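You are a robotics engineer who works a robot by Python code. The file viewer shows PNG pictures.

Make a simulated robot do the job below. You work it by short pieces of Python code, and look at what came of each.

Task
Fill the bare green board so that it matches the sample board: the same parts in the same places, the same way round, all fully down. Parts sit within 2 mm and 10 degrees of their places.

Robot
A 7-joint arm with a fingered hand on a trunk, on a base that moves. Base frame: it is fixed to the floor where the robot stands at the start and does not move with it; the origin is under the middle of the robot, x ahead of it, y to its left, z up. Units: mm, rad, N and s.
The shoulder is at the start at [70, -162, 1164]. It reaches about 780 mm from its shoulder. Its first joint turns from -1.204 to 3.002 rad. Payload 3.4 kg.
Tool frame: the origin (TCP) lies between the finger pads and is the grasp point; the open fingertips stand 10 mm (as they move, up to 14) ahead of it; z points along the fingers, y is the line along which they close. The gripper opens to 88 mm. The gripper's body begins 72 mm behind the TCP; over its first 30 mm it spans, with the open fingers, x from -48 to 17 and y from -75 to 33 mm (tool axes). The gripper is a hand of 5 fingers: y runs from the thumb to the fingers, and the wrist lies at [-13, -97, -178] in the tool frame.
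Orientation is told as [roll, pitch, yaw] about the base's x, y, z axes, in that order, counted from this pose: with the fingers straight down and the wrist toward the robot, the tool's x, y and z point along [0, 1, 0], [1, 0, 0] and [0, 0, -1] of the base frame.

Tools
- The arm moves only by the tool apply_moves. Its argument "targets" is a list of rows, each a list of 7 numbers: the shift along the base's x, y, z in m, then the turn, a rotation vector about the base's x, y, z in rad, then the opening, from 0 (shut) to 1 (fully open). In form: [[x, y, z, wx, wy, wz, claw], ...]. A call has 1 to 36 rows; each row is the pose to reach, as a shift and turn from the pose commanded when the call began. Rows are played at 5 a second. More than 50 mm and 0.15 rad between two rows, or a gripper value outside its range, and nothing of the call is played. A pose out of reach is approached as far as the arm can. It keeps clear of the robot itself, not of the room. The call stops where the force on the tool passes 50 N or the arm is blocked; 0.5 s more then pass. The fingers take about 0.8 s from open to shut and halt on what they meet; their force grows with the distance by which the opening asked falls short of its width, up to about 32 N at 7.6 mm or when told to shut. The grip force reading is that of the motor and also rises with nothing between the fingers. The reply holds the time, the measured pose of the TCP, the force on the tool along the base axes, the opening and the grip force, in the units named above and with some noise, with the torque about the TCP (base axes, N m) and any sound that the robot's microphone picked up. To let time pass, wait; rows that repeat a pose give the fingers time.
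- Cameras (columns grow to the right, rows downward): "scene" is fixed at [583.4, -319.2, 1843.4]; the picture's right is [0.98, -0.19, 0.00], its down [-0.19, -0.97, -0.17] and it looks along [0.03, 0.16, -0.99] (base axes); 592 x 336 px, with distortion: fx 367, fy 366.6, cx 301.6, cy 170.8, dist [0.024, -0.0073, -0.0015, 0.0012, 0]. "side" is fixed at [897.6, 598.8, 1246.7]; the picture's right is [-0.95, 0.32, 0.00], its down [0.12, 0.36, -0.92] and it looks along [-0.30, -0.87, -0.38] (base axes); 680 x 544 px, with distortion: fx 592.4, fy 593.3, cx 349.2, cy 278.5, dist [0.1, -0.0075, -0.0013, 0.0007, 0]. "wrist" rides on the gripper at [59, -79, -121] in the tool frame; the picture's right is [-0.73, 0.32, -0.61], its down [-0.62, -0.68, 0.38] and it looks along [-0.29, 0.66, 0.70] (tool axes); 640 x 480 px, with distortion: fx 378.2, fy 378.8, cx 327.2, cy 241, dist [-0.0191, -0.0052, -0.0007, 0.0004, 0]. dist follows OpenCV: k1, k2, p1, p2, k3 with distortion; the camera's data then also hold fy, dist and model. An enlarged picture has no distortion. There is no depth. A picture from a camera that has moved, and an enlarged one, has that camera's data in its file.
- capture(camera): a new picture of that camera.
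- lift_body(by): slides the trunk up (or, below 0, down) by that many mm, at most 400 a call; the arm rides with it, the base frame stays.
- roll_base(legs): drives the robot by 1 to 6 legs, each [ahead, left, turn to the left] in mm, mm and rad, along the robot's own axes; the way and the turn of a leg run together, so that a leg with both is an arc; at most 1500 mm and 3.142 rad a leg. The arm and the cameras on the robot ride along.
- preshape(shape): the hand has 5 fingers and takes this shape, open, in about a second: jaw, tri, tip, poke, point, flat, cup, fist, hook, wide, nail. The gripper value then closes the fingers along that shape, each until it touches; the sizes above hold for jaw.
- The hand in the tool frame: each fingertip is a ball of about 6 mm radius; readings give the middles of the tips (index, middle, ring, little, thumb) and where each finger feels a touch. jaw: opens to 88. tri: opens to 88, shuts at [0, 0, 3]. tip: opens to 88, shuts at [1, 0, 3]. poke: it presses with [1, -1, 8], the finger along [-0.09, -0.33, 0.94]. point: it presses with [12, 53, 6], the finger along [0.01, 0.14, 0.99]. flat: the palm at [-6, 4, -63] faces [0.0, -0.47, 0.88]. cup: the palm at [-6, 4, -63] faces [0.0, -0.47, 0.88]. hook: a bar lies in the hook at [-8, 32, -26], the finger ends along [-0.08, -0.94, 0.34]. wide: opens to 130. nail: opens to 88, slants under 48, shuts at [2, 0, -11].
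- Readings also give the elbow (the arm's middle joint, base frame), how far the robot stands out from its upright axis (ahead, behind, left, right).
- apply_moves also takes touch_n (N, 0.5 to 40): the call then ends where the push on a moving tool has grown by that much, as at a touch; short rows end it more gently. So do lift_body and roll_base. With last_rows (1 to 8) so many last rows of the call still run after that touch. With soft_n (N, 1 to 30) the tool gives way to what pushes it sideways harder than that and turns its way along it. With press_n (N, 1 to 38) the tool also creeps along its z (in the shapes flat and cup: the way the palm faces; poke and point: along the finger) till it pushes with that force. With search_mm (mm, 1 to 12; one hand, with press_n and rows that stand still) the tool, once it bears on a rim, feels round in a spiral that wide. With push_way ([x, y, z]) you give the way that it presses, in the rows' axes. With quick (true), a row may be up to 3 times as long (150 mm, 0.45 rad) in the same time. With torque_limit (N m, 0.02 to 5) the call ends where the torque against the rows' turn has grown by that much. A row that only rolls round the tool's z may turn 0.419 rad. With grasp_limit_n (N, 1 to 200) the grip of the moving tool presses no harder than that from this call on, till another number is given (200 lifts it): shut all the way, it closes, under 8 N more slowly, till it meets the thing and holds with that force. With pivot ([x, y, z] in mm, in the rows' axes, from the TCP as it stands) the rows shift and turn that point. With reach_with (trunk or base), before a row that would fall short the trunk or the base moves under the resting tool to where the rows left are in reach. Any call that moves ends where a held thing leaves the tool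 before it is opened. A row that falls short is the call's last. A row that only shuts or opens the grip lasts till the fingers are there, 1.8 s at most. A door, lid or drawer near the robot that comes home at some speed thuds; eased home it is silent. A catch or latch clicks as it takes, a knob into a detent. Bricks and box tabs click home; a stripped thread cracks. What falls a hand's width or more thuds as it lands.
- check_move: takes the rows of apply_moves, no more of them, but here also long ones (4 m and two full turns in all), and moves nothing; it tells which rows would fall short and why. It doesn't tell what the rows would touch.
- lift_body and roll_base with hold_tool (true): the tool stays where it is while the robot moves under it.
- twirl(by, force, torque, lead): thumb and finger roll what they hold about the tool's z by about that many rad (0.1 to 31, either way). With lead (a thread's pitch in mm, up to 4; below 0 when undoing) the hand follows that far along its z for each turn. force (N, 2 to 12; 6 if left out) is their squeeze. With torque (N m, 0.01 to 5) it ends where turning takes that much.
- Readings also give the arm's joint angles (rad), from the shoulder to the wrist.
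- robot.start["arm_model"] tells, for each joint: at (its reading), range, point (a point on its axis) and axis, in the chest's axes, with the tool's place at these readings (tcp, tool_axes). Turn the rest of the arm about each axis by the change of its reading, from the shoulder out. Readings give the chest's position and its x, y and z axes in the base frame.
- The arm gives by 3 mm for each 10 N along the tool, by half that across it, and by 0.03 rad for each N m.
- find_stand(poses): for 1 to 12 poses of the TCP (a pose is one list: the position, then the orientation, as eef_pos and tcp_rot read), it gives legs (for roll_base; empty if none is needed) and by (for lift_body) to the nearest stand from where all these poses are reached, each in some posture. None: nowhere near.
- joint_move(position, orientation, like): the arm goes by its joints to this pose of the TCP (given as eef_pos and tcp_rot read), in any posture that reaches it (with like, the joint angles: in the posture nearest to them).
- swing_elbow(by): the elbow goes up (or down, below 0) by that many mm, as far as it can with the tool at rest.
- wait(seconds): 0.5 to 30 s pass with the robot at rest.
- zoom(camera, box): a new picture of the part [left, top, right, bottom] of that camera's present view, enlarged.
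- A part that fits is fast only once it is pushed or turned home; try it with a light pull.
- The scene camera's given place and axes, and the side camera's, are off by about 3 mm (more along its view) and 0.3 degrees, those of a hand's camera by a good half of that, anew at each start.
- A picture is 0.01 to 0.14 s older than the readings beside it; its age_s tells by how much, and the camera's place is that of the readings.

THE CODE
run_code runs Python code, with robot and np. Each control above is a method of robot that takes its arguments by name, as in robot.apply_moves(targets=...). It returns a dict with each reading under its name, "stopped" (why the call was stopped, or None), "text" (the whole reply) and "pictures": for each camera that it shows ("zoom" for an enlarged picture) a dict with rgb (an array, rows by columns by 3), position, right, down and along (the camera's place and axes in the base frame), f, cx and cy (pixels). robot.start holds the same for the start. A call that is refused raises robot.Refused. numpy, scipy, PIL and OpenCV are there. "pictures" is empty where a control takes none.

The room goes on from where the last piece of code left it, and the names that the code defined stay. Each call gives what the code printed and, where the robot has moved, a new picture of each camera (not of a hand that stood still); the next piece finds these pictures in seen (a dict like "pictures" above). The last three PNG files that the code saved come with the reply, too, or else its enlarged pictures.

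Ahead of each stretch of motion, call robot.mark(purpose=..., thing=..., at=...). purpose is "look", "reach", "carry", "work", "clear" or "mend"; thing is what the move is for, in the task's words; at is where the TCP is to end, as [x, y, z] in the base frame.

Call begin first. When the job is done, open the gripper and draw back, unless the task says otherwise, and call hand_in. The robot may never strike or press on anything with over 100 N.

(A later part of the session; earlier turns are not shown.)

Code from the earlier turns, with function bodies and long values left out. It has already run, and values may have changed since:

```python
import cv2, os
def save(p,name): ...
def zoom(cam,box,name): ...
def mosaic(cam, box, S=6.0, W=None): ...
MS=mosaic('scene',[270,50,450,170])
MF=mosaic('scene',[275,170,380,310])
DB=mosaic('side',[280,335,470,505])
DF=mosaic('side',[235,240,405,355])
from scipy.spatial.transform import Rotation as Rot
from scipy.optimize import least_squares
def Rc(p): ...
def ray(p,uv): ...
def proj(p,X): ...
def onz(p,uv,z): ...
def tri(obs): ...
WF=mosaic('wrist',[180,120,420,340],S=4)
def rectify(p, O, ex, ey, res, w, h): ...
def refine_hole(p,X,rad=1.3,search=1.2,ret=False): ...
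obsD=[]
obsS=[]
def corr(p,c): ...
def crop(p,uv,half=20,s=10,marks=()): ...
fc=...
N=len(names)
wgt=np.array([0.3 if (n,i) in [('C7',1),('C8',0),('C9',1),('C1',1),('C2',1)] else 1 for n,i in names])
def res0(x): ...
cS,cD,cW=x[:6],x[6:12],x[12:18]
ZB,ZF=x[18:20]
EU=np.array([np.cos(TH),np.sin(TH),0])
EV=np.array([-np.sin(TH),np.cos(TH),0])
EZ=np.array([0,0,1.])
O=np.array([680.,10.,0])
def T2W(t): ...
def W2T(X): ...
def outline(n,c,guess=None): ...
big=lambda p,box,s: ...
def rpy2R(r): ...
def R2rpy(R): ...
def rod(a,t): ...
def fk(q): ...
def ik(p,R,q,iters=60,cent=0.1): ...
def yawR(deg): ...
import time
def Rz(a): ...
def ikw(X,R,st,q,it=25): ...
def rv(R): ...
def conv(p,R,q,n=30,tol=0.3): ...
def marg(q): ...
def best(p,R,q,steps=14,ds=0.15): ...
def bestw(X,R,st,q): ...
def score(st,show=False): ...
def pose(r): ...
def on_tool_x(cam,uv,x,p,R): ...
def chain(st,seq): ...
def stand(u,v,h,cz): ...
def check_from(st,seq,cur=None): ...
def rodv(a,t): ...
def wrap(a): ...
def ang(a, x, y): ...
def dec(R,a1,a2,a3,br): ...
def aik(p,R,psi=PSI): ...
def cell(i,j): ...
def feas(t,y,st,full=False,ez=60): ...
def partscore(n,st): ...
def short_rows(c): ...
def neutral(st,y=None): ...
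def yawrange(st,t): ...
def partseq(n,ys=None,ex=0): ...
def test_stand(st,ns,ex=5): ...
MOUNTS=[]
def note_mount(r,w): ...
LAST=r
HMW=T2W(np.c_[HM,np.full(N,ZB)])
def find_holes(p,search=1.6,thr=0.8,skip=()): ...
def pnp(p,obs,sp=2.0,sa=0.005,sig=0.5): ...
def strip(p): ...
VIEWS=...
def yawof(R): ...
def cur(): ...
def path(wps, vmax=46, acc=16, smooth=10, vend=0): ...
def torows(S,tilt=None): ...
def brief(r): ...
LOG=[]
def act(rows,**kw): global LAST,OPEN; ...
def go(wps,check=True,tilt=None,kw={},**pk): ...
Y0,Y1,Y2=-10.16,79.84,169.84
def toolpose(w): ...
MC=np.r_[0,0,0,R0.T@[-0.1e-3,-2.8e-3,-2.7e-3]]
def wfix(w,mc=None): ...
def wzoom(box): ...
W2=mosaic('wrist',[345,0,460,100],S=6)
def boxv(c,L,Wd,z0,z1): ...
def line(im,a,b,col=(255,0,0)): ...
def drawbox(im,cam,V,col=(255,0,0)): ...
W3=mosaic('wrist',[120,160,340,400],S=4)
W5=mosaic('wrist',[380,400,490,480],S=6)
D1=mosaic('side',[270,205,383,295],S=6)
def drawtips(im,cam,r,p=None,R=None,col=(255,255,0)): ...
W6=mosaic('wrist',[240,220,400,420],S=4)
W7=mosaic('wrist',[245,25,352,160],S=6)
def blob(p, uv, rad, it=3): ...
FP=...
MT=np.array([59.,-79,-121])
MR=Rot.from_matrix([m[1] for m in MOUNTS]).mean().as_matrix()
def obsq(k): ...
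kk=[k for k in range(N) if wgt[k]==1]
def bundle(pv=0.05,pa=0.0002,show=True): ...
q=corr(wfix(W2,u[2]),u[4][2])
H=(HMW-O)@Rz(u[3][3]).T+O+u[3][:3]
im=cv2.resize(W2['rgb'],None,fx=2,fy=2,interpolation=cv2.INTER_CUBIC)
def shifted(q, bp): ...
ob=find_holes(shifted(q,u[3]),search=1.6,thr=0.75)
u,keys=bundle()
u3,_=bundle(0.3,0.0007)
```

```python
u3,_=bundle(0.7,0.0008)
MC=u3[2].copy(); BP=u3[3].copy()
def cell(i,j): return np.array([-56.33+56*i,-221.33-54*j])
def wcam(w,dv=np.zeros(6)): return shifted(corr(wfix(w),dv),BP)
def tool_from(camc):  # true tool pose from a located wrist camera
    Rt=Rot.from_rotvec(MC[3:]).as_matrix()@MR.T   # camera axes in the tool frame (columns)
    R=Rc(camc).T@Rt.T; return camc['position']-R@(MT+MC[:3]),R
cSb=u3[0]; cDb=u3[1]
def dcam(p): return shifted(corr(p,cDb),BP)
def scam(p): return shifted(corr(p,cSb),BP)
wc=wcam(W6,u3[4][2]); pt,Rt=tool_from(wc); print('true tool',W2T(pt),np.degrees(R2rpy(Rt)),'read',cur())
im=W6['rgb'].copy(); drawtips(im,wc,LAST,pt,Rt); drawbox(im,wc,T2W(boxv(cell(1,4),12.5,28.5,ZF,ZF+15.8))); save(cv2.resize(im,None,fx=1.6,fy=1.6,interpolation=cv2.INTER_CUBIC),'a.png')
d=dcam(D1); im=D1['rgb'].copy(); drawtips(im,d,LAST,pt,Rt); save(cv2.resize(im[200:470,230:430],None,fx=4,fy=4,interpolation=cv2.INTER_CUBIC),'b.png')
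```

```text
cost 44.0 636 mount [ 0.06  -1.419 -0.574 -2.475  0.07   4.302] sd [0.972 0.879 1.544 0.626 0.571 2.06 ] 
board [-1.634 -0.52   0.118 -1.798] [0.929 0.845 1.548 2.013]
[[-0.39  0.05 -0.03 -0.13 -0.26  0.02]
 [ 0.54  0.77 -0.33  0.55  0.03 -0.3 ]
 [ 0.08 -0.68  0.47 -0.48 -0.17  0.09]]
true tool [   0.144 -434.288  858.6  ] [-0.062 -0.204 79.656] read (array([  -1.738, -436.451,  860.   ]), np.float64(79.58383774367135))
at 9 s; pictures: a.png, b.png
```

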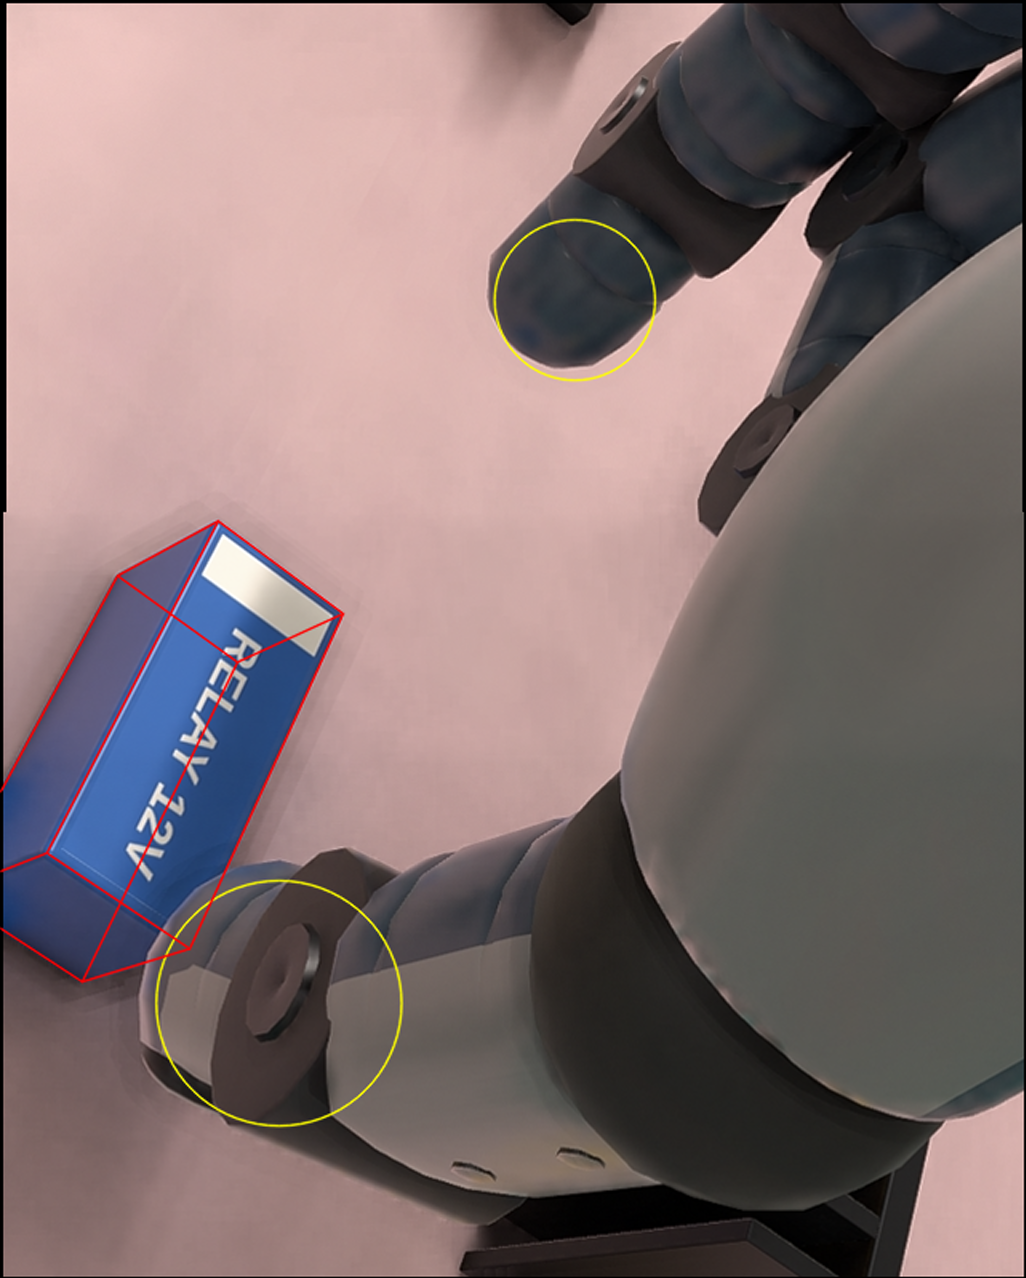

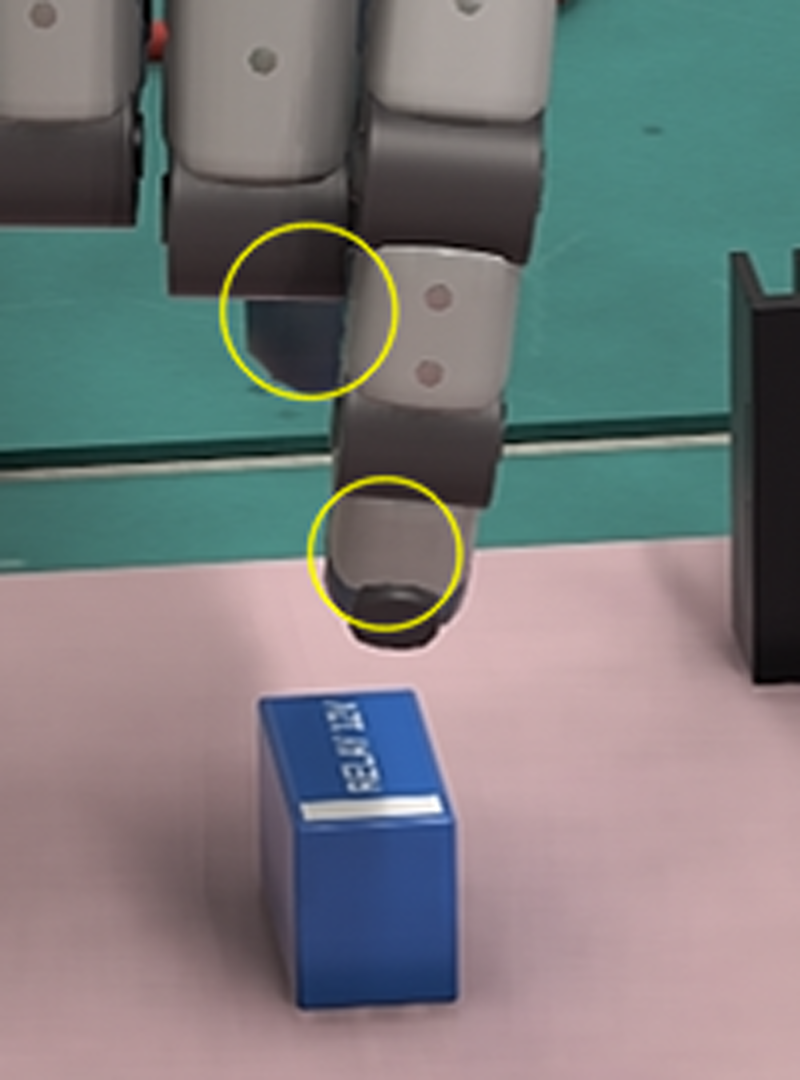

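```python
dm=np.array([-0.9,-0.3,0]); MC[:3]+=dm
TRUE=(pt-Rt@dm,Rt)
def move_true(wps,true=None,level=True,**k):
    # waypoints as true tool poses; 'true' is the present true pose
    pt,Rt=TRUE if true is None else true; t,y=cur(); off=W2T(pt)-t; p0,Rn=pose(LAST)
    dR=Rot.from_matrix(Rt@Rn.T).as_rotvec()
    W=[(*(np.array(w[:3])-off),w[3]-np.degrees(dR[2]),w[4]) for w in wps]
    return go(W,tilt=[-dR[0],-dR[1],0],**k)
def hold(op,n=1,**kw): return act([[0,0,0,0,0,0,op/88]]*n,**kw)
a=cell(1,4)
r=move_true([(a[0],a[1]+0.5,ZF+13.5,Y1,42)],vmax=14,acc=6,kw=dict(touch_n=6))
```

```text
5 rows
t 10.5 stop: None | T [  -1.21 -439.4   826.4 ] yaw 80.1 rp [-0.002, 0.003] F [0.3, 0.2, 0.0] open 42.4 grip 0.0 idx [0.2, 26.2, 3.2] th [0.0, -29.0, 2.7] q [1.86, 2.31, -2.4, 1.71, 2.03, -0.87, -1.59]
     joints allow a turn about the tool's z of : [0.698, -0.873]
at 10 s; pictures: scene, wrist, side
```

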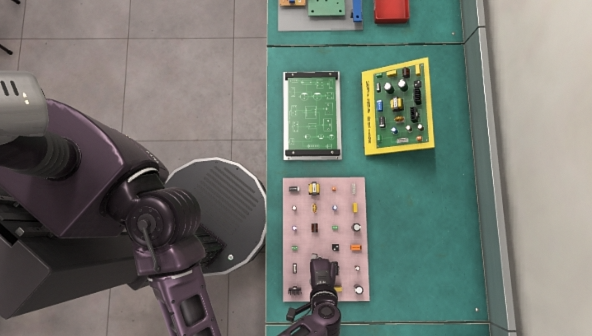

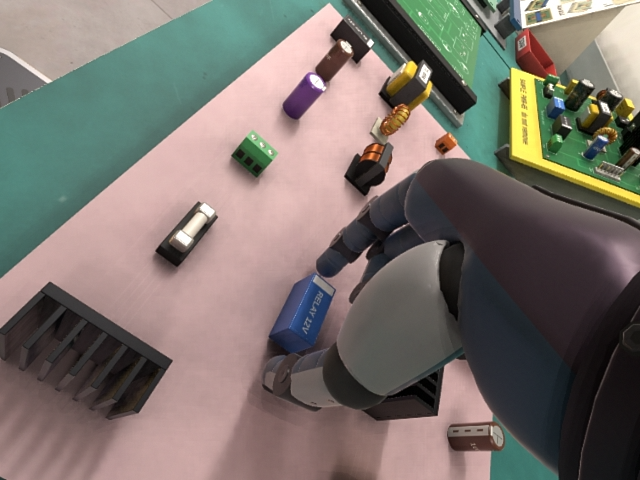

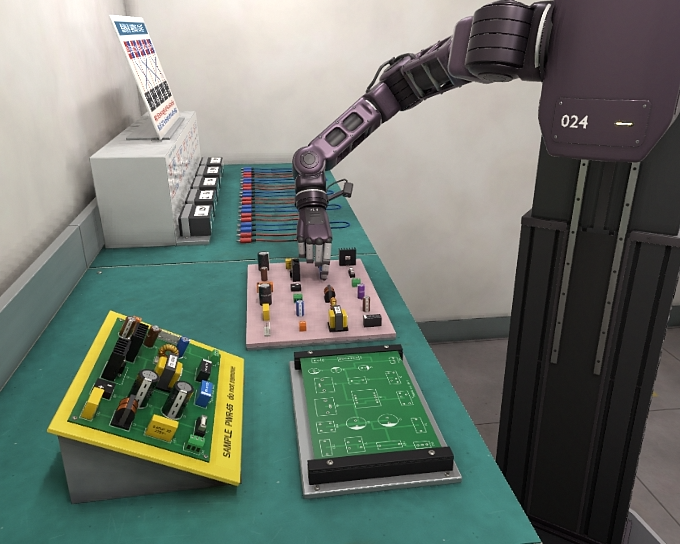

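```python
from scipy.spatial import ConvexHull
from scipy.ndimage import map_coordinates
def poly(V): return ('P',np.array(V,float))
def box(L,Wd,z0,z1,c=(0,0)): return poly(boxv(c,L,Wd,z0,z1))
def prism_u(prof,L,c=0): return poly([[c+s*L/2,y,z] for s in(-1,1) for y,z in prof])
def cyl(r,z0,z1,c=(0,0),top=True,bot=True,side=True): return ('C',(r,z0,z1,np.array(c,float),top,bot,side))
def topo(V):
    h=ConvexHull(V); E={}
    for s,eq in zip(h.simplices,h.equations):
        for i,j in((0,1),(1,2),(0,2)): E.setdefault(tuple(sorted((s[i],s[j]))),[]).append(eq[:3])
    return [(k,n) for k,n in E.items() if len(n)==2 and n[0]@n[1]<0.98],np.unique(h.equations.round(6),axis=0)
def samples(model,eye,step=1.0):
    # visible edge points and tangents in the part's frame; also (piece, data) for refitting sizes
    P=[];Tn=[];I=[];eqs=[]
    for m,(kind,d) in enumerate(model):
        if kind=='P':
            E,eq=topo(d); eqs.append(eq)
            for (i,j),ns in E:
                a,b=d[i],d[j]; v=eye-(a+b)/2; v/=np.linalg.norm(v); f=[n@v for n in ns]
                if max(f)<0.12: continue
                L=np.linalg.norm(b-a); n=int((L-1.6)/step)
                for t in (0.8+(np.arange(n)+0.5)*(L-1.6)/max(n,1))/L: P.append(a+(b-a)*t); Tn.append((b-a)/L); I.append((m,i,j,t))
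        else:
            r,z0,z1,c,top,bot,side=d; az=np.arctan2(eye[1]-c[1],eye[0]-c[0]); th=np.linspace(0,2*np.pi,24,endpoint=False)
            eqs.append(np.vstack([np.c_[np.cos(th),np.sin(th),0*th,-(r-0.1)-c[0]*np.cos(th)-c[1]*np.sin(th)],[0,0,1,-z1],[0,0,-1,z0]]))
            n=int(2*np.pi*r/step)
            for t in np.linspace(-np.pi,np.pi,n,endpoint=False):
                e=np.array([np.cos(az+t),np.sin(az+t)]); tt=[-e[1],e[0],0]
                if top: P.append([*(c+r*e),z1]); Tn.append(tt); I.append((m,0,1,az+t))
                if bot and abs(t)<1.3: P.append([*(c+r*e),z0]); Tn.append(tt); I.append((m,0,0,az+t))
            if side:
                al=np.arccos(min(1,r/np.hypot(*(eye[:2]-c))))
                for s in(-1,1):
                    e=np.array([np.cos(az+s*al),np.sin(az+s*al)])
                    for z in np.arange(z0+1,z1-1,step): P.append([*(c+r*e),z]); Tn.append([0,0,1]); I.append((m,0,(z-z0)/(z1-z0),az+s*al))
    P=np.array(P,float).reshape(-1,3);Tn=np.array(Tn,float).reshape(-1,3);I=np.array(I).reshape(-1,4); vis=~hidden(P,eye,eqs,I[:,0])
    return P[vis],Tn[vis],I[vis],eqs
def hidden(P,eye,eqs,own=None):
    hid=np.zeros(len(P),bool); D=eye-P
    for m,eq in enumerate(eqs):
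        a=P@eq[:,:3].T+eq[:,3]+0.08; b=D@eq[:,:3].T
        with np.errstate(divide='ignore',invalid='ignore'): t=-a/b
        lo=np.where(b<0,t,0).max(1).clip(0); hi=np.where(b>0,t,1).min(1); h=(lo<hi)&~((b==0)&(a>0)).any(1)
        if own is not None: h&=own!=m
        hid|=h
    return hid
def repoints(model,I):
    out=[]
    for m,i,j,t in I:
        kind,d=model[int(m)]
        if kind=='P': out.append(d[int(i)]+(d[int(j)]-d[int(i)])*t)
        else: out.append([d[3][0]+d[0]*np.cos(t),d[3][1]+d[0]*np.sin(t),d[1]+(d[2]-d[1])*j])
    return np.array(out)
def smooth_img(p):
    if 'sm' not in p: p['sm']=cv2.GaussianBlur(np.sqrt(p['rgb'].astype(np.float32)+4)*16,(0,0),0.9)
    return p['sm']
def edge_search(p,uv,nrm,Rr,thr=2.0):
    im=smooth_img(p); s=np.arange(-Rr-1,Rr+1.01,0.5); tg=np.c_[-nrm[:,1],nrm[:,0]]
    prof=0
    for o in(-1.5,0,1.5):
        xy=(uv[:,None]+s[None,:,None]*nrm[:,None]+o*tg[:,None]).astype(np.float32); prof=prof+cv2.remap(im,xy[...,0],xy[...,1],cv2.INTER_LINEAR,borderMode=cv2.BORDER_REPLICATE)/3
    g=np.linalg.norm(prof[:,2:]-prof[:,:-2],axis=2); s=s[1:-1]; pk=np.zeros_like(g); mid=(g[:,1:-1]>=g[:,2:])&(g[:,1:-1]>g[:,:-2]); pk[:,1:-1]=g[:,1:-1]*mid
    k=(np.sqrt(pk)*np.exp(-0.5*(s/(0.7*Rr))**2)).argmax(1).clip(1,len(s)-2); i=np.arange(len(g)); a,b,c=g[i,k-1],g[i,k],g[i,k+1]
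    d=s[k]+0.25*(a-c)/np.minimum(a-2*b+c,-1e-6); h,w=im.shape[:2]
    ok=(pk[i,k]>thr)&(uv[:,0]>Rr+5)&(uv[:,0]<w-Rr-5)&(uv[:,1]>Rr+5)&(uv[:,1]<h-Rr-5)
    return d,ok
RT=np.array([EU,EV,EZ]).T
def ppose(c,z,rot=0): return T2W([c[0],c[1],z]),RT@Rz(np.radians(rot))
def hand_caps(r):
    # rough capsules of the hand in the tool frame
    f=np.array(r['fingertips']); ti,tt=f[0],f[4]; k=(49-ti[1])/43; j=(tt[1]+50)/43
    dip=ti+np.array([2,-4+17*k,-12+4*k]); pip=np.array([5,39+1*k-8*k*k,-30+4*k]); ip=tt+np.array([0,6-20*j,-16+4*j]); mcp=np.array([0,-36+2*j,-40+2*j])
    return [(ti,dip,7.3),(dip,pip,9),(pip,np.array([10,26,-67.]),9),(tt,ip,8.3),(ip,mcp,10),(mcp,np.array([5,-33,-75.]),14),(np.array([-9,24,-25.]),np.array([-9,8,-24.]),8.5),(np.array([-9,8,-24.]),f[1],8),
            (np.array([-9,24,-25.]),np.array([-8,24,-67.]),9),(np.array([-23,22,-31.]),f[2],9),(np.array([-23,22,-31.]),np.array([-23,22,-67.]),9),(np.array([-38,18,-40.]),np.array([-38,18,-70.]),9),(np.array([5,-33,-85.]),np.array([5,20,-75.]),20),(np.array([-20,-33,-85.]),np.array([-25,20,-75.]),22),(np.array([-8,-30,-90.]),np.array([-13,-97,-178.]),34)]
def hand_hides(X,eye,tool,caps):
    p,R=tool; hid=np.zeros(len(X),bool); D=eye-X; L=np.linalg.norm(D,axis=1); D=D/L[:,None]
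    for a,b,rad in caps:
        for t in np.linspace(0,1,7):
            c=R@(a+(b-a)*t)+p; s=((c-X)*D).sum(1).clip(0,L); hid|=np.linalg.norm(X+D*s[:,None]-c,axis=1)<rad
    return hid
def match(cam,objs,Rmm,tool=None,caps=None,occl=(),step=1.0):
    # objs: (model,(pos,R)); returns per object the samples and their found edges
    eye=cam['position']; out=[]; S=[]
    for model,(p,R) in objs: S.append(samples(model,R.T@(eye-p),step))
    blockers=[(s[3],o[1]) for s,o in zip(S,objs)]+[(samples(m,R.T@(eye-p),50)[3],(p,R)) for m,(p,R) in occl]
    for k,((model,(p,R)),(P,Tn,I,eqs)) in enumerate(zip(objs,S)):
        X=P@R.T+p; ok=((X-eye)@cam['along'])>30
        for j,(eq,(p2,R2)) in enumerate(blockers):
            if j!=k and len(X): ok&=~hidden((X-p2)@R2,R2.T@(eye-p2),[e-[0,0,0,0.4] for e in eq])
        if tool is not None and len(X): ok&=~hand_hides(X,eye,tool,caps)
        P,Tn,I,X=P[ok],Tn[ok],I[ok],X[ok]
        if len(X)==0: out.append(None); continue
        uv=proj(cam,X); tg=proj(cam,X+0.1*Tn@R.T)-uv; tg/=np.linalg.norm(tg,axis=1)[:,None]; nrm=np.c_[-tg[:,1],tg[:,0]]
        sc=cam['f']/np.median((X-eye)@cam['along']); d,ok=edge_search(cam,uv,nrm,max(2.0,Rmm*sc))
        out.append(dict(P=P[ok],I=I[ok],e=(uv+d[:,None]*nrm)[ok],n=nrm[ok],sc=sc) if ok.sum()>3 else None)
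    return out
def eres(cam,m,p,R,P=None): return ((proj(cam,(m['P'] if P is None else P)@R.T+p)-m['e'])*m['n']).sum(1)/m['sc']
def show(cam,objs,ms,s=1.0):
    im=cv2.resize(cam['rgb'],None,fx=s,fy=s,interpolation=cv2.INTER_CUBIC)
    for (model,(p,R)),m in zip(objs,ms):
        P=samples(model,R.T@(cam['position']-p),0.5)[0]
        for uv in proj(cam,P@R.T+p): cv2.circle(im,tuple(np.round((uv+0.5)*s-0.5).astype(int).tolist()),0,(255,0,0),-1)
        if m is not None:
            for uv in m['e']: cv2.circle(im,tuple(np.round((uv+0.5)*s-0.5).astype(int).tolist()),1,(0,255,255),-1)
    return im
TERM=[(-4.6,0),(4.6,0),(4.6,7.5),(2.6,13.6),(-2.6,13.6),(-4.6,7.5)]
MODEL={'K1':[box(12.5,28.5,0,15.8)],'K2':[box(28.5,12.5,0,15.8)],'RO':[box(28.5,12.5,0,15.8)],'CX2':[box(9.5,25.5,0,19)],'CX1':[box(25.5,9.5,0,19)],
'CN1':[prism_u(TERM,15.3)],'CN4':[prism_u(TERM,15.3)],'CN2':[prism_u(TERM,10.3)],'F1':[box(9.5,26,0,4.5)]}
WK=mosaic('wrist',[0,0,500,480],S=3); save(WK,'a.png')
WK2=mosaic('wrist',[255,265,362,375],S=6)
```

```text
at 10 s; pictures: a.png
```

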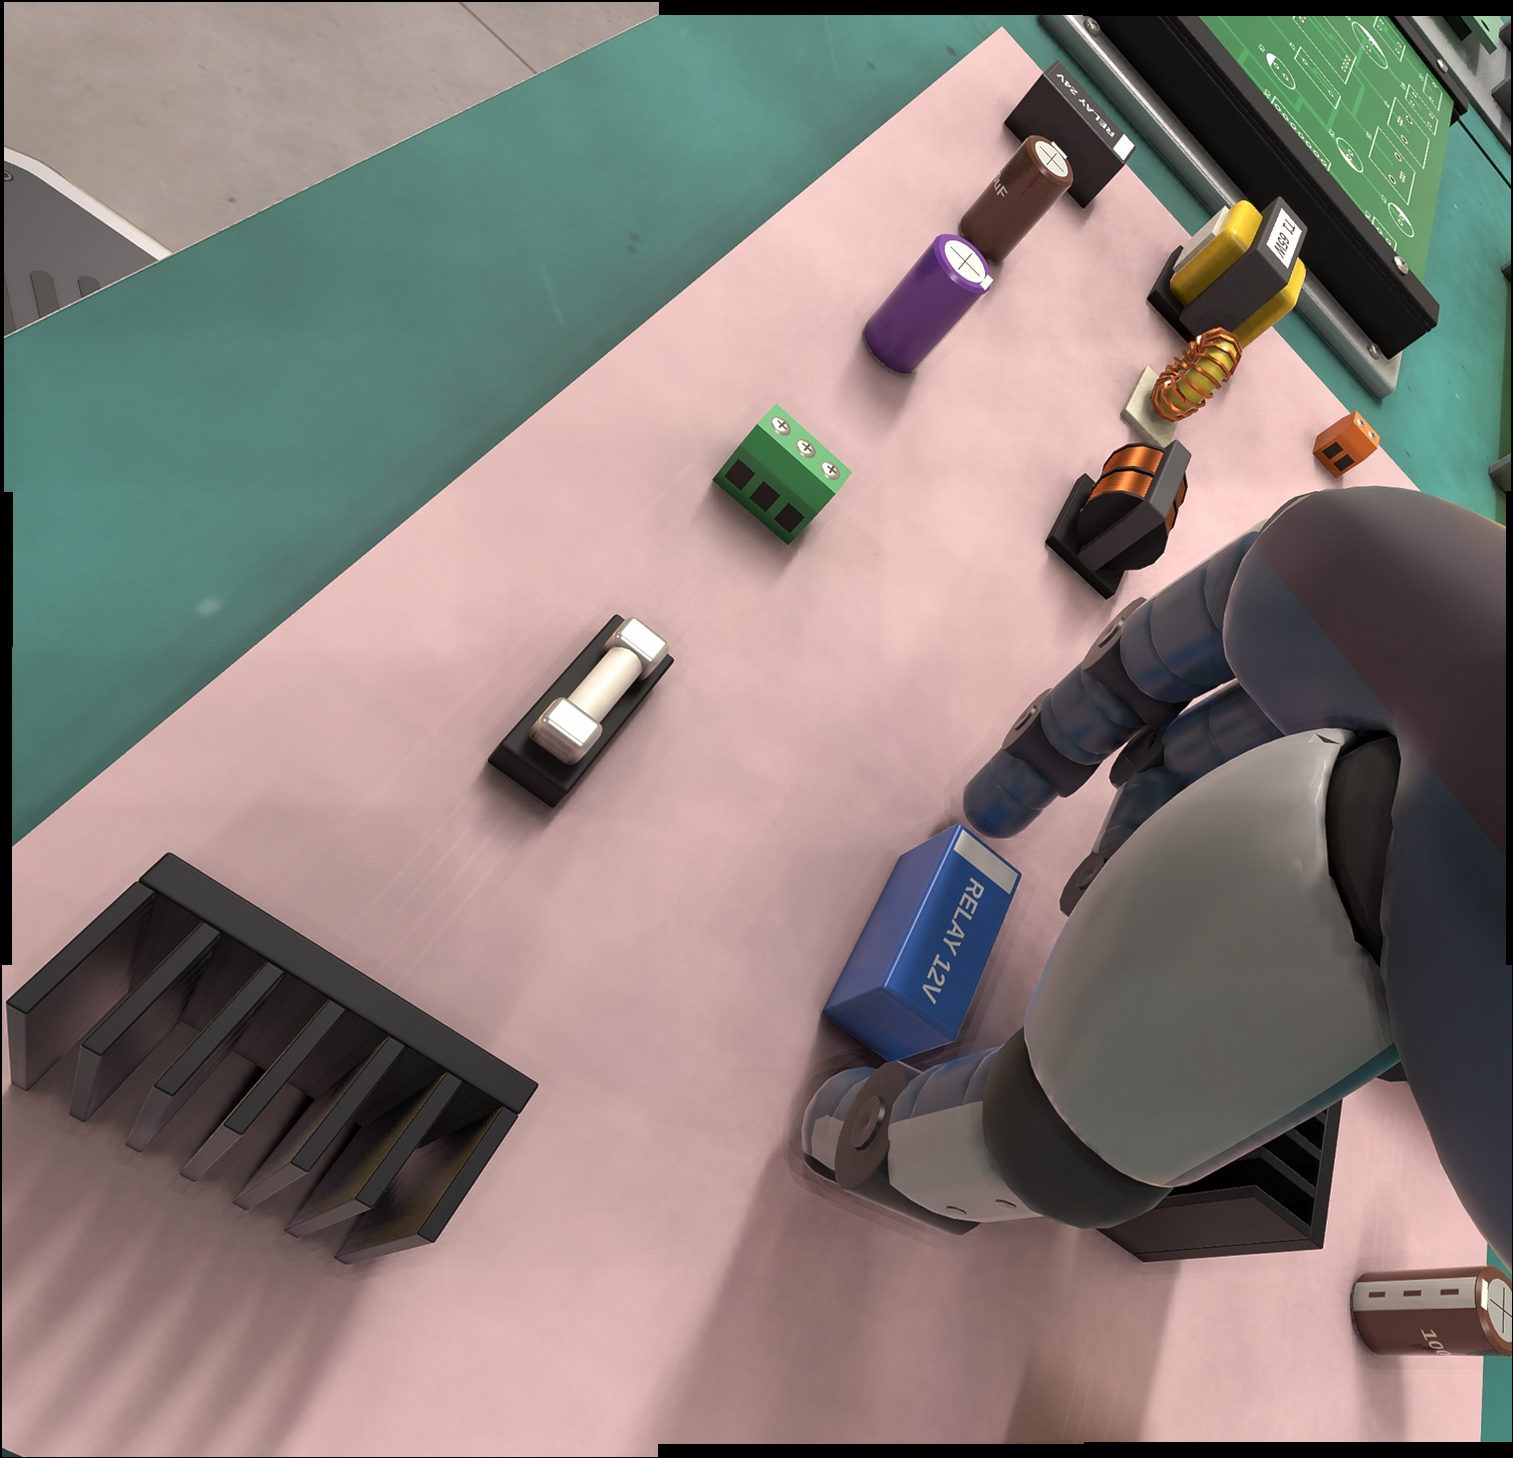

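```python
_samples=samples
def occ(p): return ('O',p[1])
def samples(model,eye,step=1.0):
    P,Tn,I,eqs=_samples([(('P',d) if k=='O' else (k,d)) for k,d in model],eye,step)
    keep=np.array([model[int(m)][0]!='O' for m in I[:,0]],bool); return P[keep],Tn[keep],I[keep],eqs
def disc_v(r,L,zc): return poly([[r*np.cos(t),s*L/2,zc+r*np.sin(t)] for s in(-1,1) for t in np.linspace(0,2*np.pi,12,endpoint=False)])
def disc_u(r,L,zc): return poly([[s*L/2,r*np.cos(t),zc+r*np.sin(t)] for s in(-1,1) for t in np.linspace(0,2*np.pi,12,endpoint=False)])
def turn(model,deg): 
    R=Rz(np.radians(deg)); return [(k,d@R.T) if k!='C' else (k,d) for k,d in model]
KIND={
'relay':(lambda L,W,H:[box(W,L,0,H)],[28.5,12.5,15.8]),
'cx':(lambda L,W,H:[box(W,L,0,H)],[25.5,9.5,19]),
't3':(lambda L,w0,h0,w1,H:[prism_u([(-w0,0),(w0,0),(w0,h0),(w1,H),(-w1,H),(-w0,h0)],L)],[15.3,4.7,8,2.6,13.8]),
't2':(lambda L,w0,h0,w1,H:[prism_u([(-w0,0),(w0,0),(w0,h0),(w1,H),(-w1,H),(-w0,h0)],L)],[10.3,4.7,8,2.6,13.8]),
'fuse':(lambda L,W,H:[box(W,L,0,H),occ(box(7.6,22.6,H,11.8))],[26,9.5,5]),
'l1':(lambda L,W,h,Lc,Wc,H:[box(W,L,0,h),box(Wc,Lc,h,H),occ(disc_v(9.2,21,12.5))],[24,18,3,23,4.5,23]),
't1':(lambda L,W,h,Lc,Wc,H:[box(W,L,0,h),box(Wc,Lc,h,H),occ(box(28,26,h,27,(-0.7,0)))],[30,30,3,35,11.5,31]),
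'l2':(lambda L,W,h:[box(W,L,0,h),occ(disc_u(12.3,11,14.5))],[22,14,3]),
'hs':(lambda L,a,b,H:[box(b-a,L,0,H,((a+b)/2,0)),occ(box(5,11,0,19,(b+2.5,0)))],[34,-11,1.5,34]),
'br':(lambda L,c,H:[poly([[x,y,z] for z in(0,H) for x,y in((L,L),(L,-L),(-L+c,-L),(-L,-L+c),(-L,L))])],[9.5,5,7.6]),
'hd':(lambda L,W,h,Lw,a,b,H:[box(W,L,0,h),box(b-a,Lw,h,H,((a+b)/2,0)),occ(box(1.4,25.4,h,12.5))],[28,8.5,3.2,25,-4.2,-3,12]),
'cs':(lambda r,H,rt:[cyl(r,0,H-1,top=False),cyl(rt,H-1,H,bot=False,side=False)],[6.3,24.7,4.5]),
'cb':(lambda r,H,rt:[cyl(r,0,H-1,top=False),cyl(rt,H-1,H,bot=False,side=False)],[11,34.7,8])}
KIT={'K1':('relay',(1,4),0),'K2':('relay',(0,0),90),'RO':('relay',(3,3),90),'CX2':('cx',(3,1),0),'CX1':('cx',(2,5),90),'CN1':('t3',(2,2),0),'CN4':('t3',(0,3),0),'CN2':('t2',(2,0),0),
'F1':('fuse',(0,4),0),'L1':('l1',(1,2),0),'T1':('t1',(1,0),0),'L2':('l2',(1,1),0),'D5':('hs',(2,4),0),'Q1':('hs',(0,5),90),'BR1':('br',(2,3),0),'CN3':('hd',(3,0),0),
'C7':('cs',(0,1),0),'C9':('cs',(2,1),0),'CP':('cs',(0,2),0),'C8':('cs',(3,4),0),'C1':('cb',(3,5),0),'C2':('cb',(3,2),0)}
DIM={k:np.array(v[1],float) for k,v in KIND.items()}
def model(n,dim=None): k,_,rot=KIT[n]; return turn(KIND[k][0](*(DIM[k] if dim is None else dim)),rot)
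def foam_obj(n): return (model(n),ppose(cell(*KIT[n][1]),ZF))
INFOAM=set(KIT)
MC0=u3[2].copy(); loc=lambda w,i: shifted(corr(wfix(w,MC0),u3[4][i]),BP)
r0=robot.start; r2=LOG[0]
def toolT(w,i): 
    return tool_from(loc(w,i))
VV=[(scam(MF),None,None),(dcam(DF),None,None),(loc(WF,0),toolT(WF,0),hand_caps(r0)+[(np.array([-9,50,3.]),np.array([-9,26,-67.]),10),(np.array([-23,50,0.]),np.array([-23,26,-67.]),10)])]+[(loc(w,2),toolT(w,2),hand_caps(r2)) for w in(W3,W5,W7)]
def fitdims(VV,radii=(1.2,0.7,0.5)):
    ns=sorted(INFOAM)
    for Rm in radii:
        objs=[foam_obj(n) for n in ns]; MM=[match(c,objs,Rm,t,cp) for c,t,cp in VV]
        for k in KIND:
            def f(d):
                r=[(d-KIND[k][1])/1.0]
                for (c,_,_),ms in zip(VV,MM):
                    for n,o,m in zip(ns,objs,ms):
                        if KIT[n][0]==k and m is not None: r.append(eres(c,m,*o[1],repoints(model(n,d),m['I']))*min(m['sc'],6)/0.6)
                return np.concatenate(r)
            s=least_squares(f,DIM[k],loss='cauchy'); DIM[k]=s.x
            if Rm==radii[-1]: print(k,s.x.round(2),len(s.fun),np.median(np.abs(s.fun)).round(2))
    return ns,MM
t0=time.time(); ns,MM=fitdims(VV); print(time.time()-t0)
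objs=[foam_obj(n) for n in ns]
save(show(VV[1][0],objs,[None]*22,1.6),'a.png'); save(show(VV[2][0],objs,[None]*22,1.5),'b.png'); save(show(VV[0][0],objs,[None]*22,1.8),'c.png')
```

```text
relay [28.78 12.75 15.65] 996 0.69
cx [25.76  9.78 18.35] 517 0.53
t3 [15.59  5.02  7.44  3.2  13.92] 480 0.38
t2 [10.6   4.96  8.96  3.25 13.97] 190 0.36
fuse [25.84  9.89  5.45] 218 0.28
l1 [23.77 17.84  2.49 23.48  4.91 23.49] 519 0.47
t1 [29.64 29.84  3.35 35.87 11.69 30.47] 621 0.71
l2 [21.96 14.04  2.18] 135 0.24
hs [ 33.89 -10.9    2.98  33.73] 628 0.25
br [9.5  4.69 7.67] 156 0.49
hd [28.07  8.96  2.53 25.55 -4.56 -3.31 11.77] 385 0.37
cs [ 6.36 24.84  4.49] 1159 0.52
cb [10.61 34.93  7.64] 525 0.8
4.959361553192139
at 10 s; pictures: a.png, b.png, c.png
```

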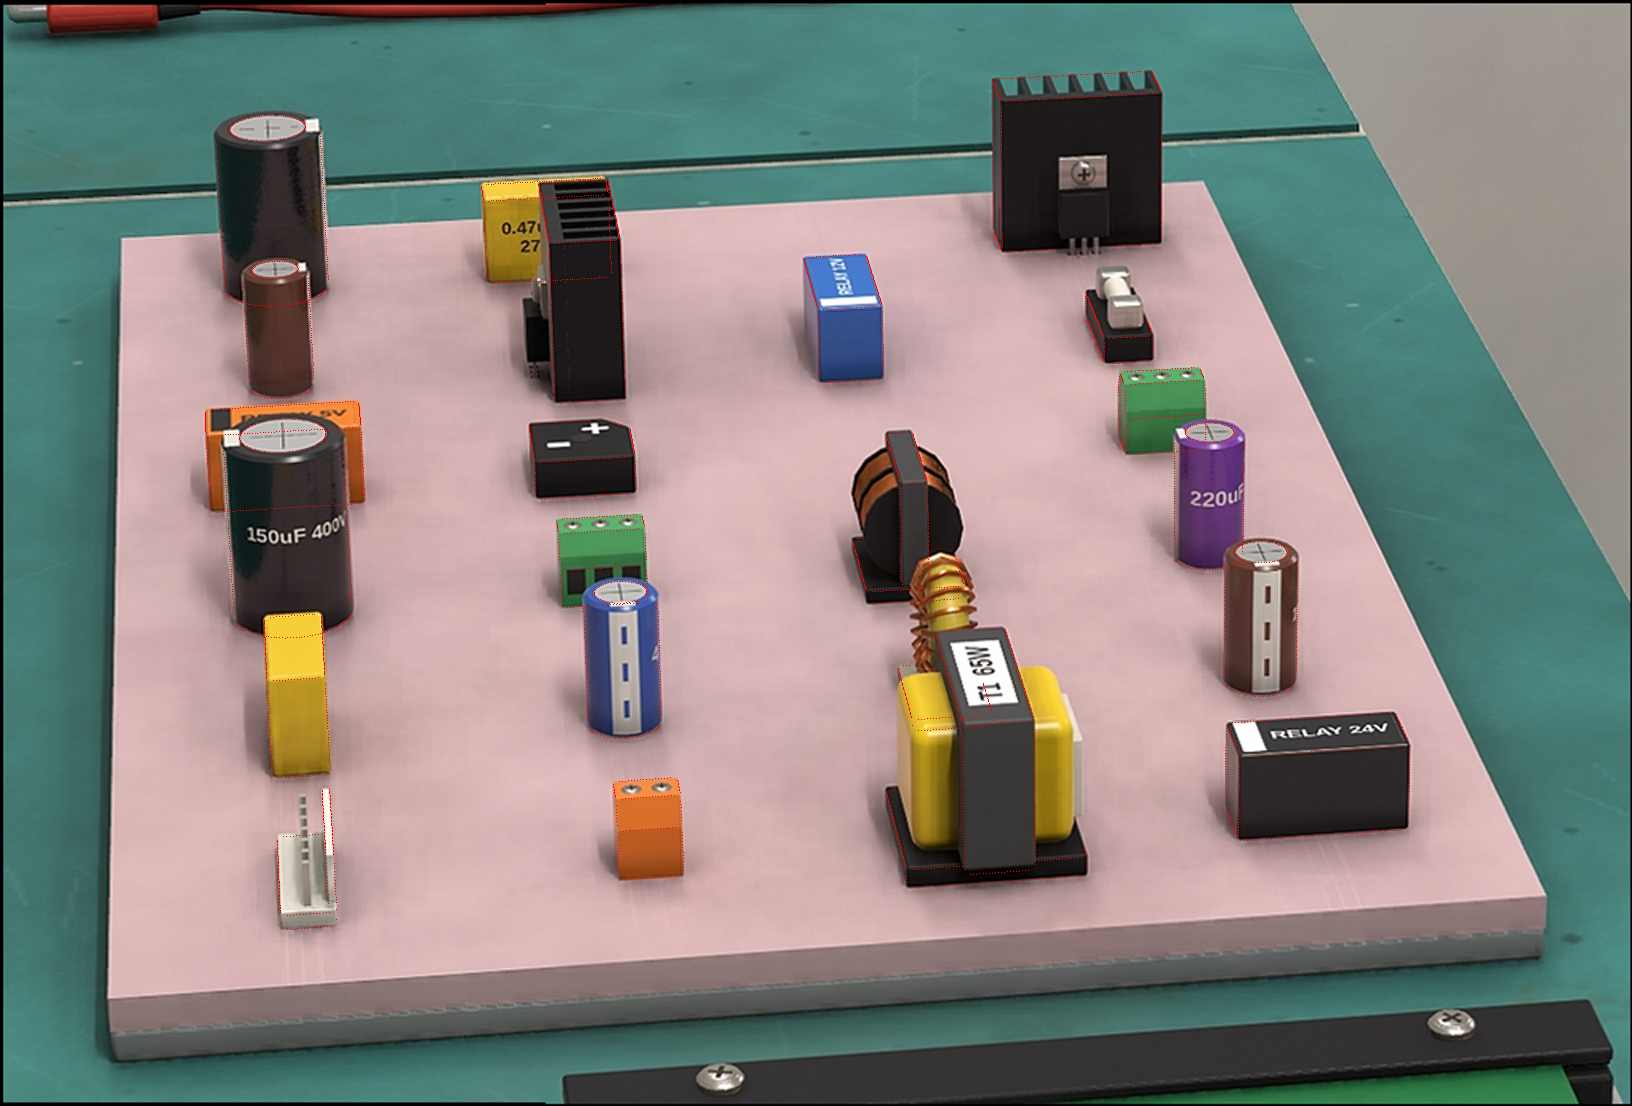

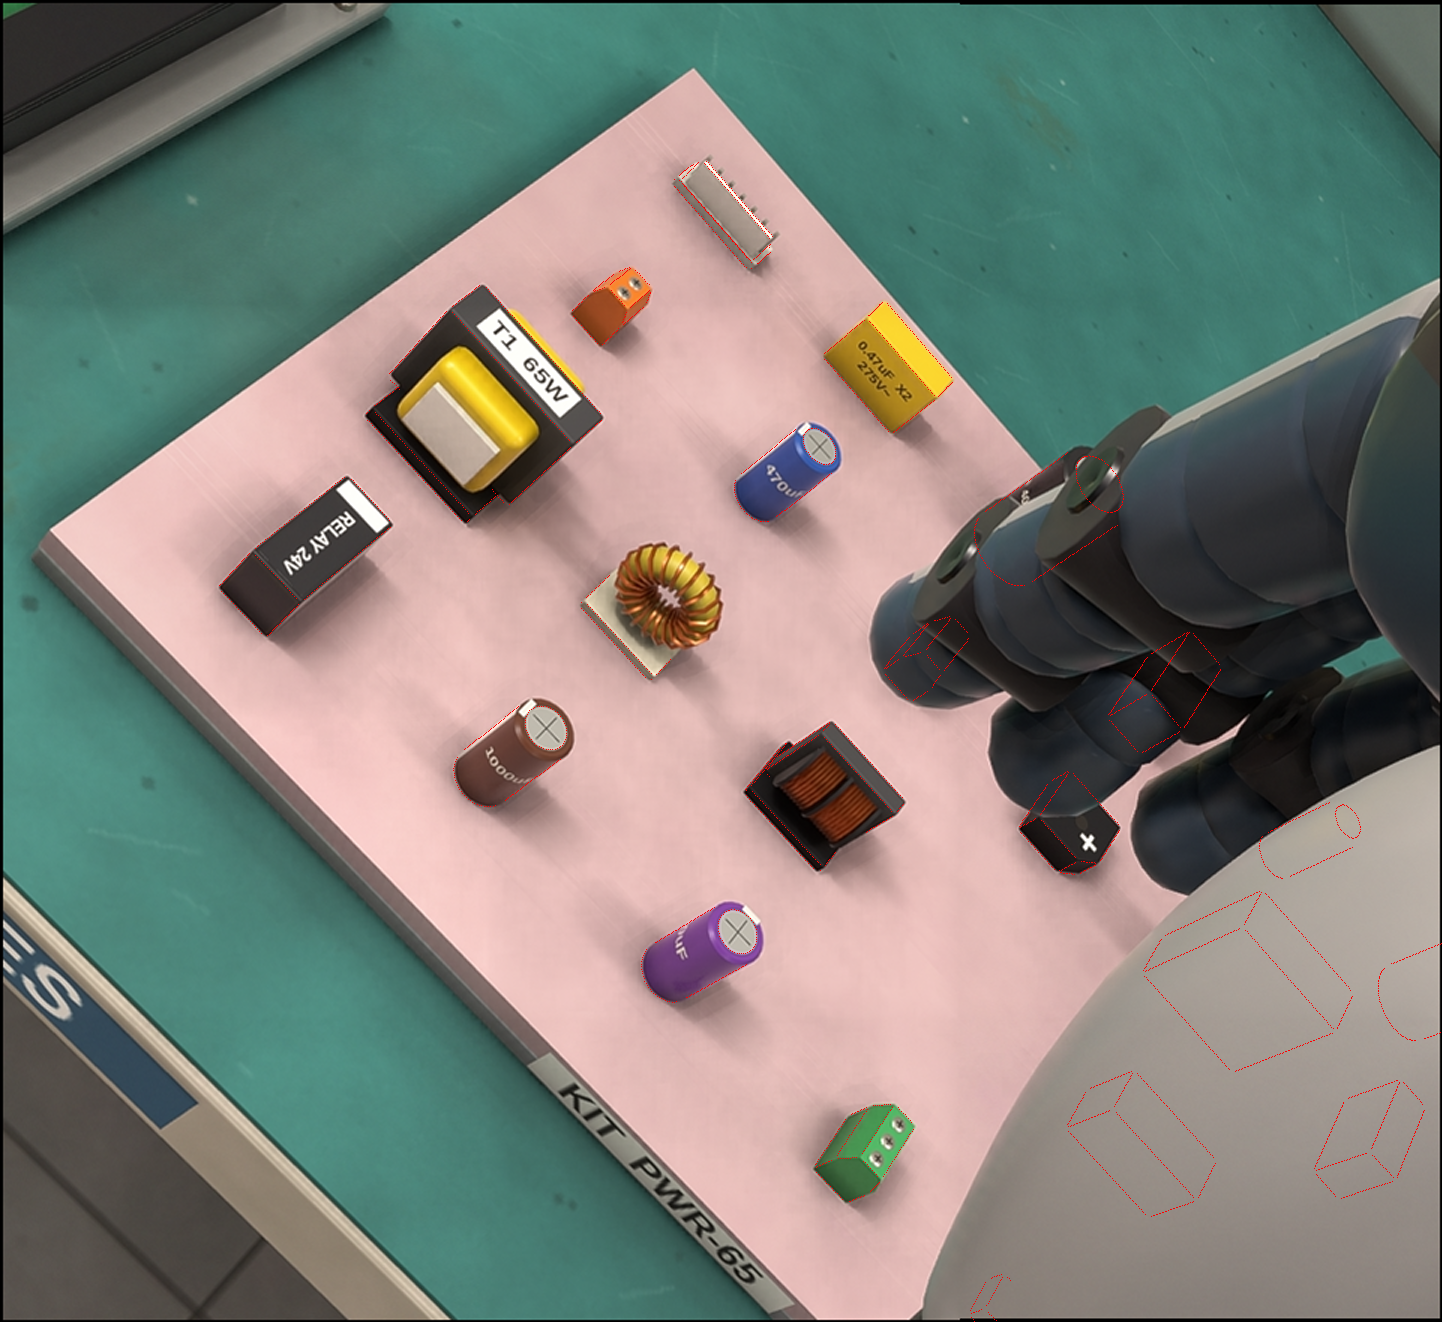

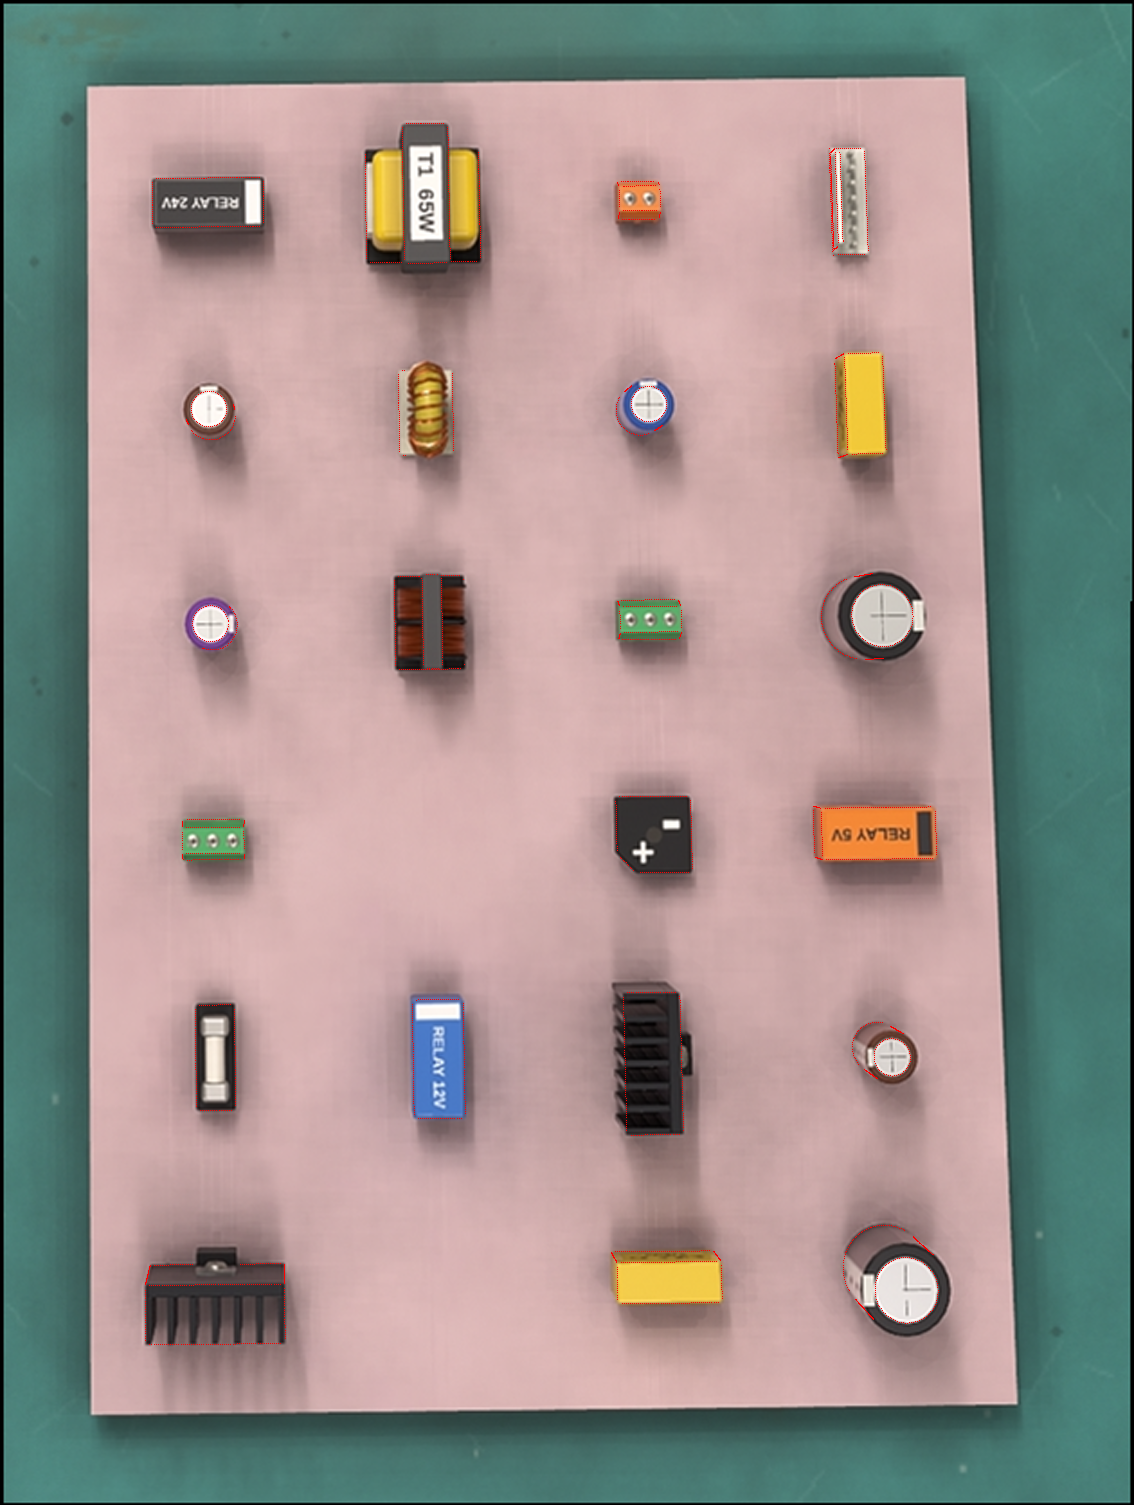

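```python
DIM['t3']=np.array([15.6,5,9,3.25,14]); DIM['t2']=np.array([10.6,5,9,3.25,14])
FOAM=([poly(boxv((0,0),232,336,-5,0))],ppose((27.66,-356.3),ZF))
K6=np.array([1,1,1,1e3,1e3,1e3]); DV=np.zeros(6)
def cam_fit(cam0,objs,r,c0,radii=(2.5,1.2,0.6),occl=(),holes=None,sp=2.0,sa=0.003,step=1.5):
    c=c0.copy(); caps=hand_caps(r); smooth_img(cam0)
    for Rm in radii:
        cam=corr(cam0,c); ms=match(cam,objs,Rm,tool_from(cam),caps,occl,step)
        def f(c):
            q=corr(cam0,c); rr=[eres(q,m,*o[1])*min(m['sc'],8)/(0.6*max(1,Rm/0.6)) for o,m in zip(objs,ms) if m is not None]
            return np.concatenate(rr+[c[:3]/sp,c[3:]/sa])
        s=least_squares(f,c,x_scale=1/K6,loss='cauchy'); c=s.x
    return c,ms,np.median(np.abs(s.fun)),len(s.fun)
def locate_foam(W,r,skip=(),**k):
    cam0=shifted(wfix(W),BP); ns=[n for n in sorted(INFOAM) if n not in skip]; objs=[foam_obj(n) for n in ns]+[FOAM]
    c,ms,e,n=cam_fit(cam0,objs,r,DV,**k); cam=corr(cam0,c); pt,Rt=tool_from(cam); t,y=cur()
    print('foam fit',(c*K6).round(2),'res',round(e,2),n,'| true tool',W2T(pt).round(2),'rpy',np.degrees(R2rpy(Rt)).round(2),'true-read',(W2T(pt)-t).round(2))
    return cam,c,(pt,Rt),objs,ms
t0=time.time(); cam,c,TRUE,objs,ms=locate_foam(WK,LAST); print(time.time()-t0); DV=c
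save(show(cam,objs,ms,0.9),'a.png')
```

```text
foam fit [-2.07  1.14  0.51  1.71  1.19  0.48] res 0.23 837 | true tool [   0.45 -437.29  825.19] rpy [ 0.05  0.18 80.08] true-read [ 1.66  2.11 -1.21]
0.6279573440551758
at 10 s; pictures: a.png
```

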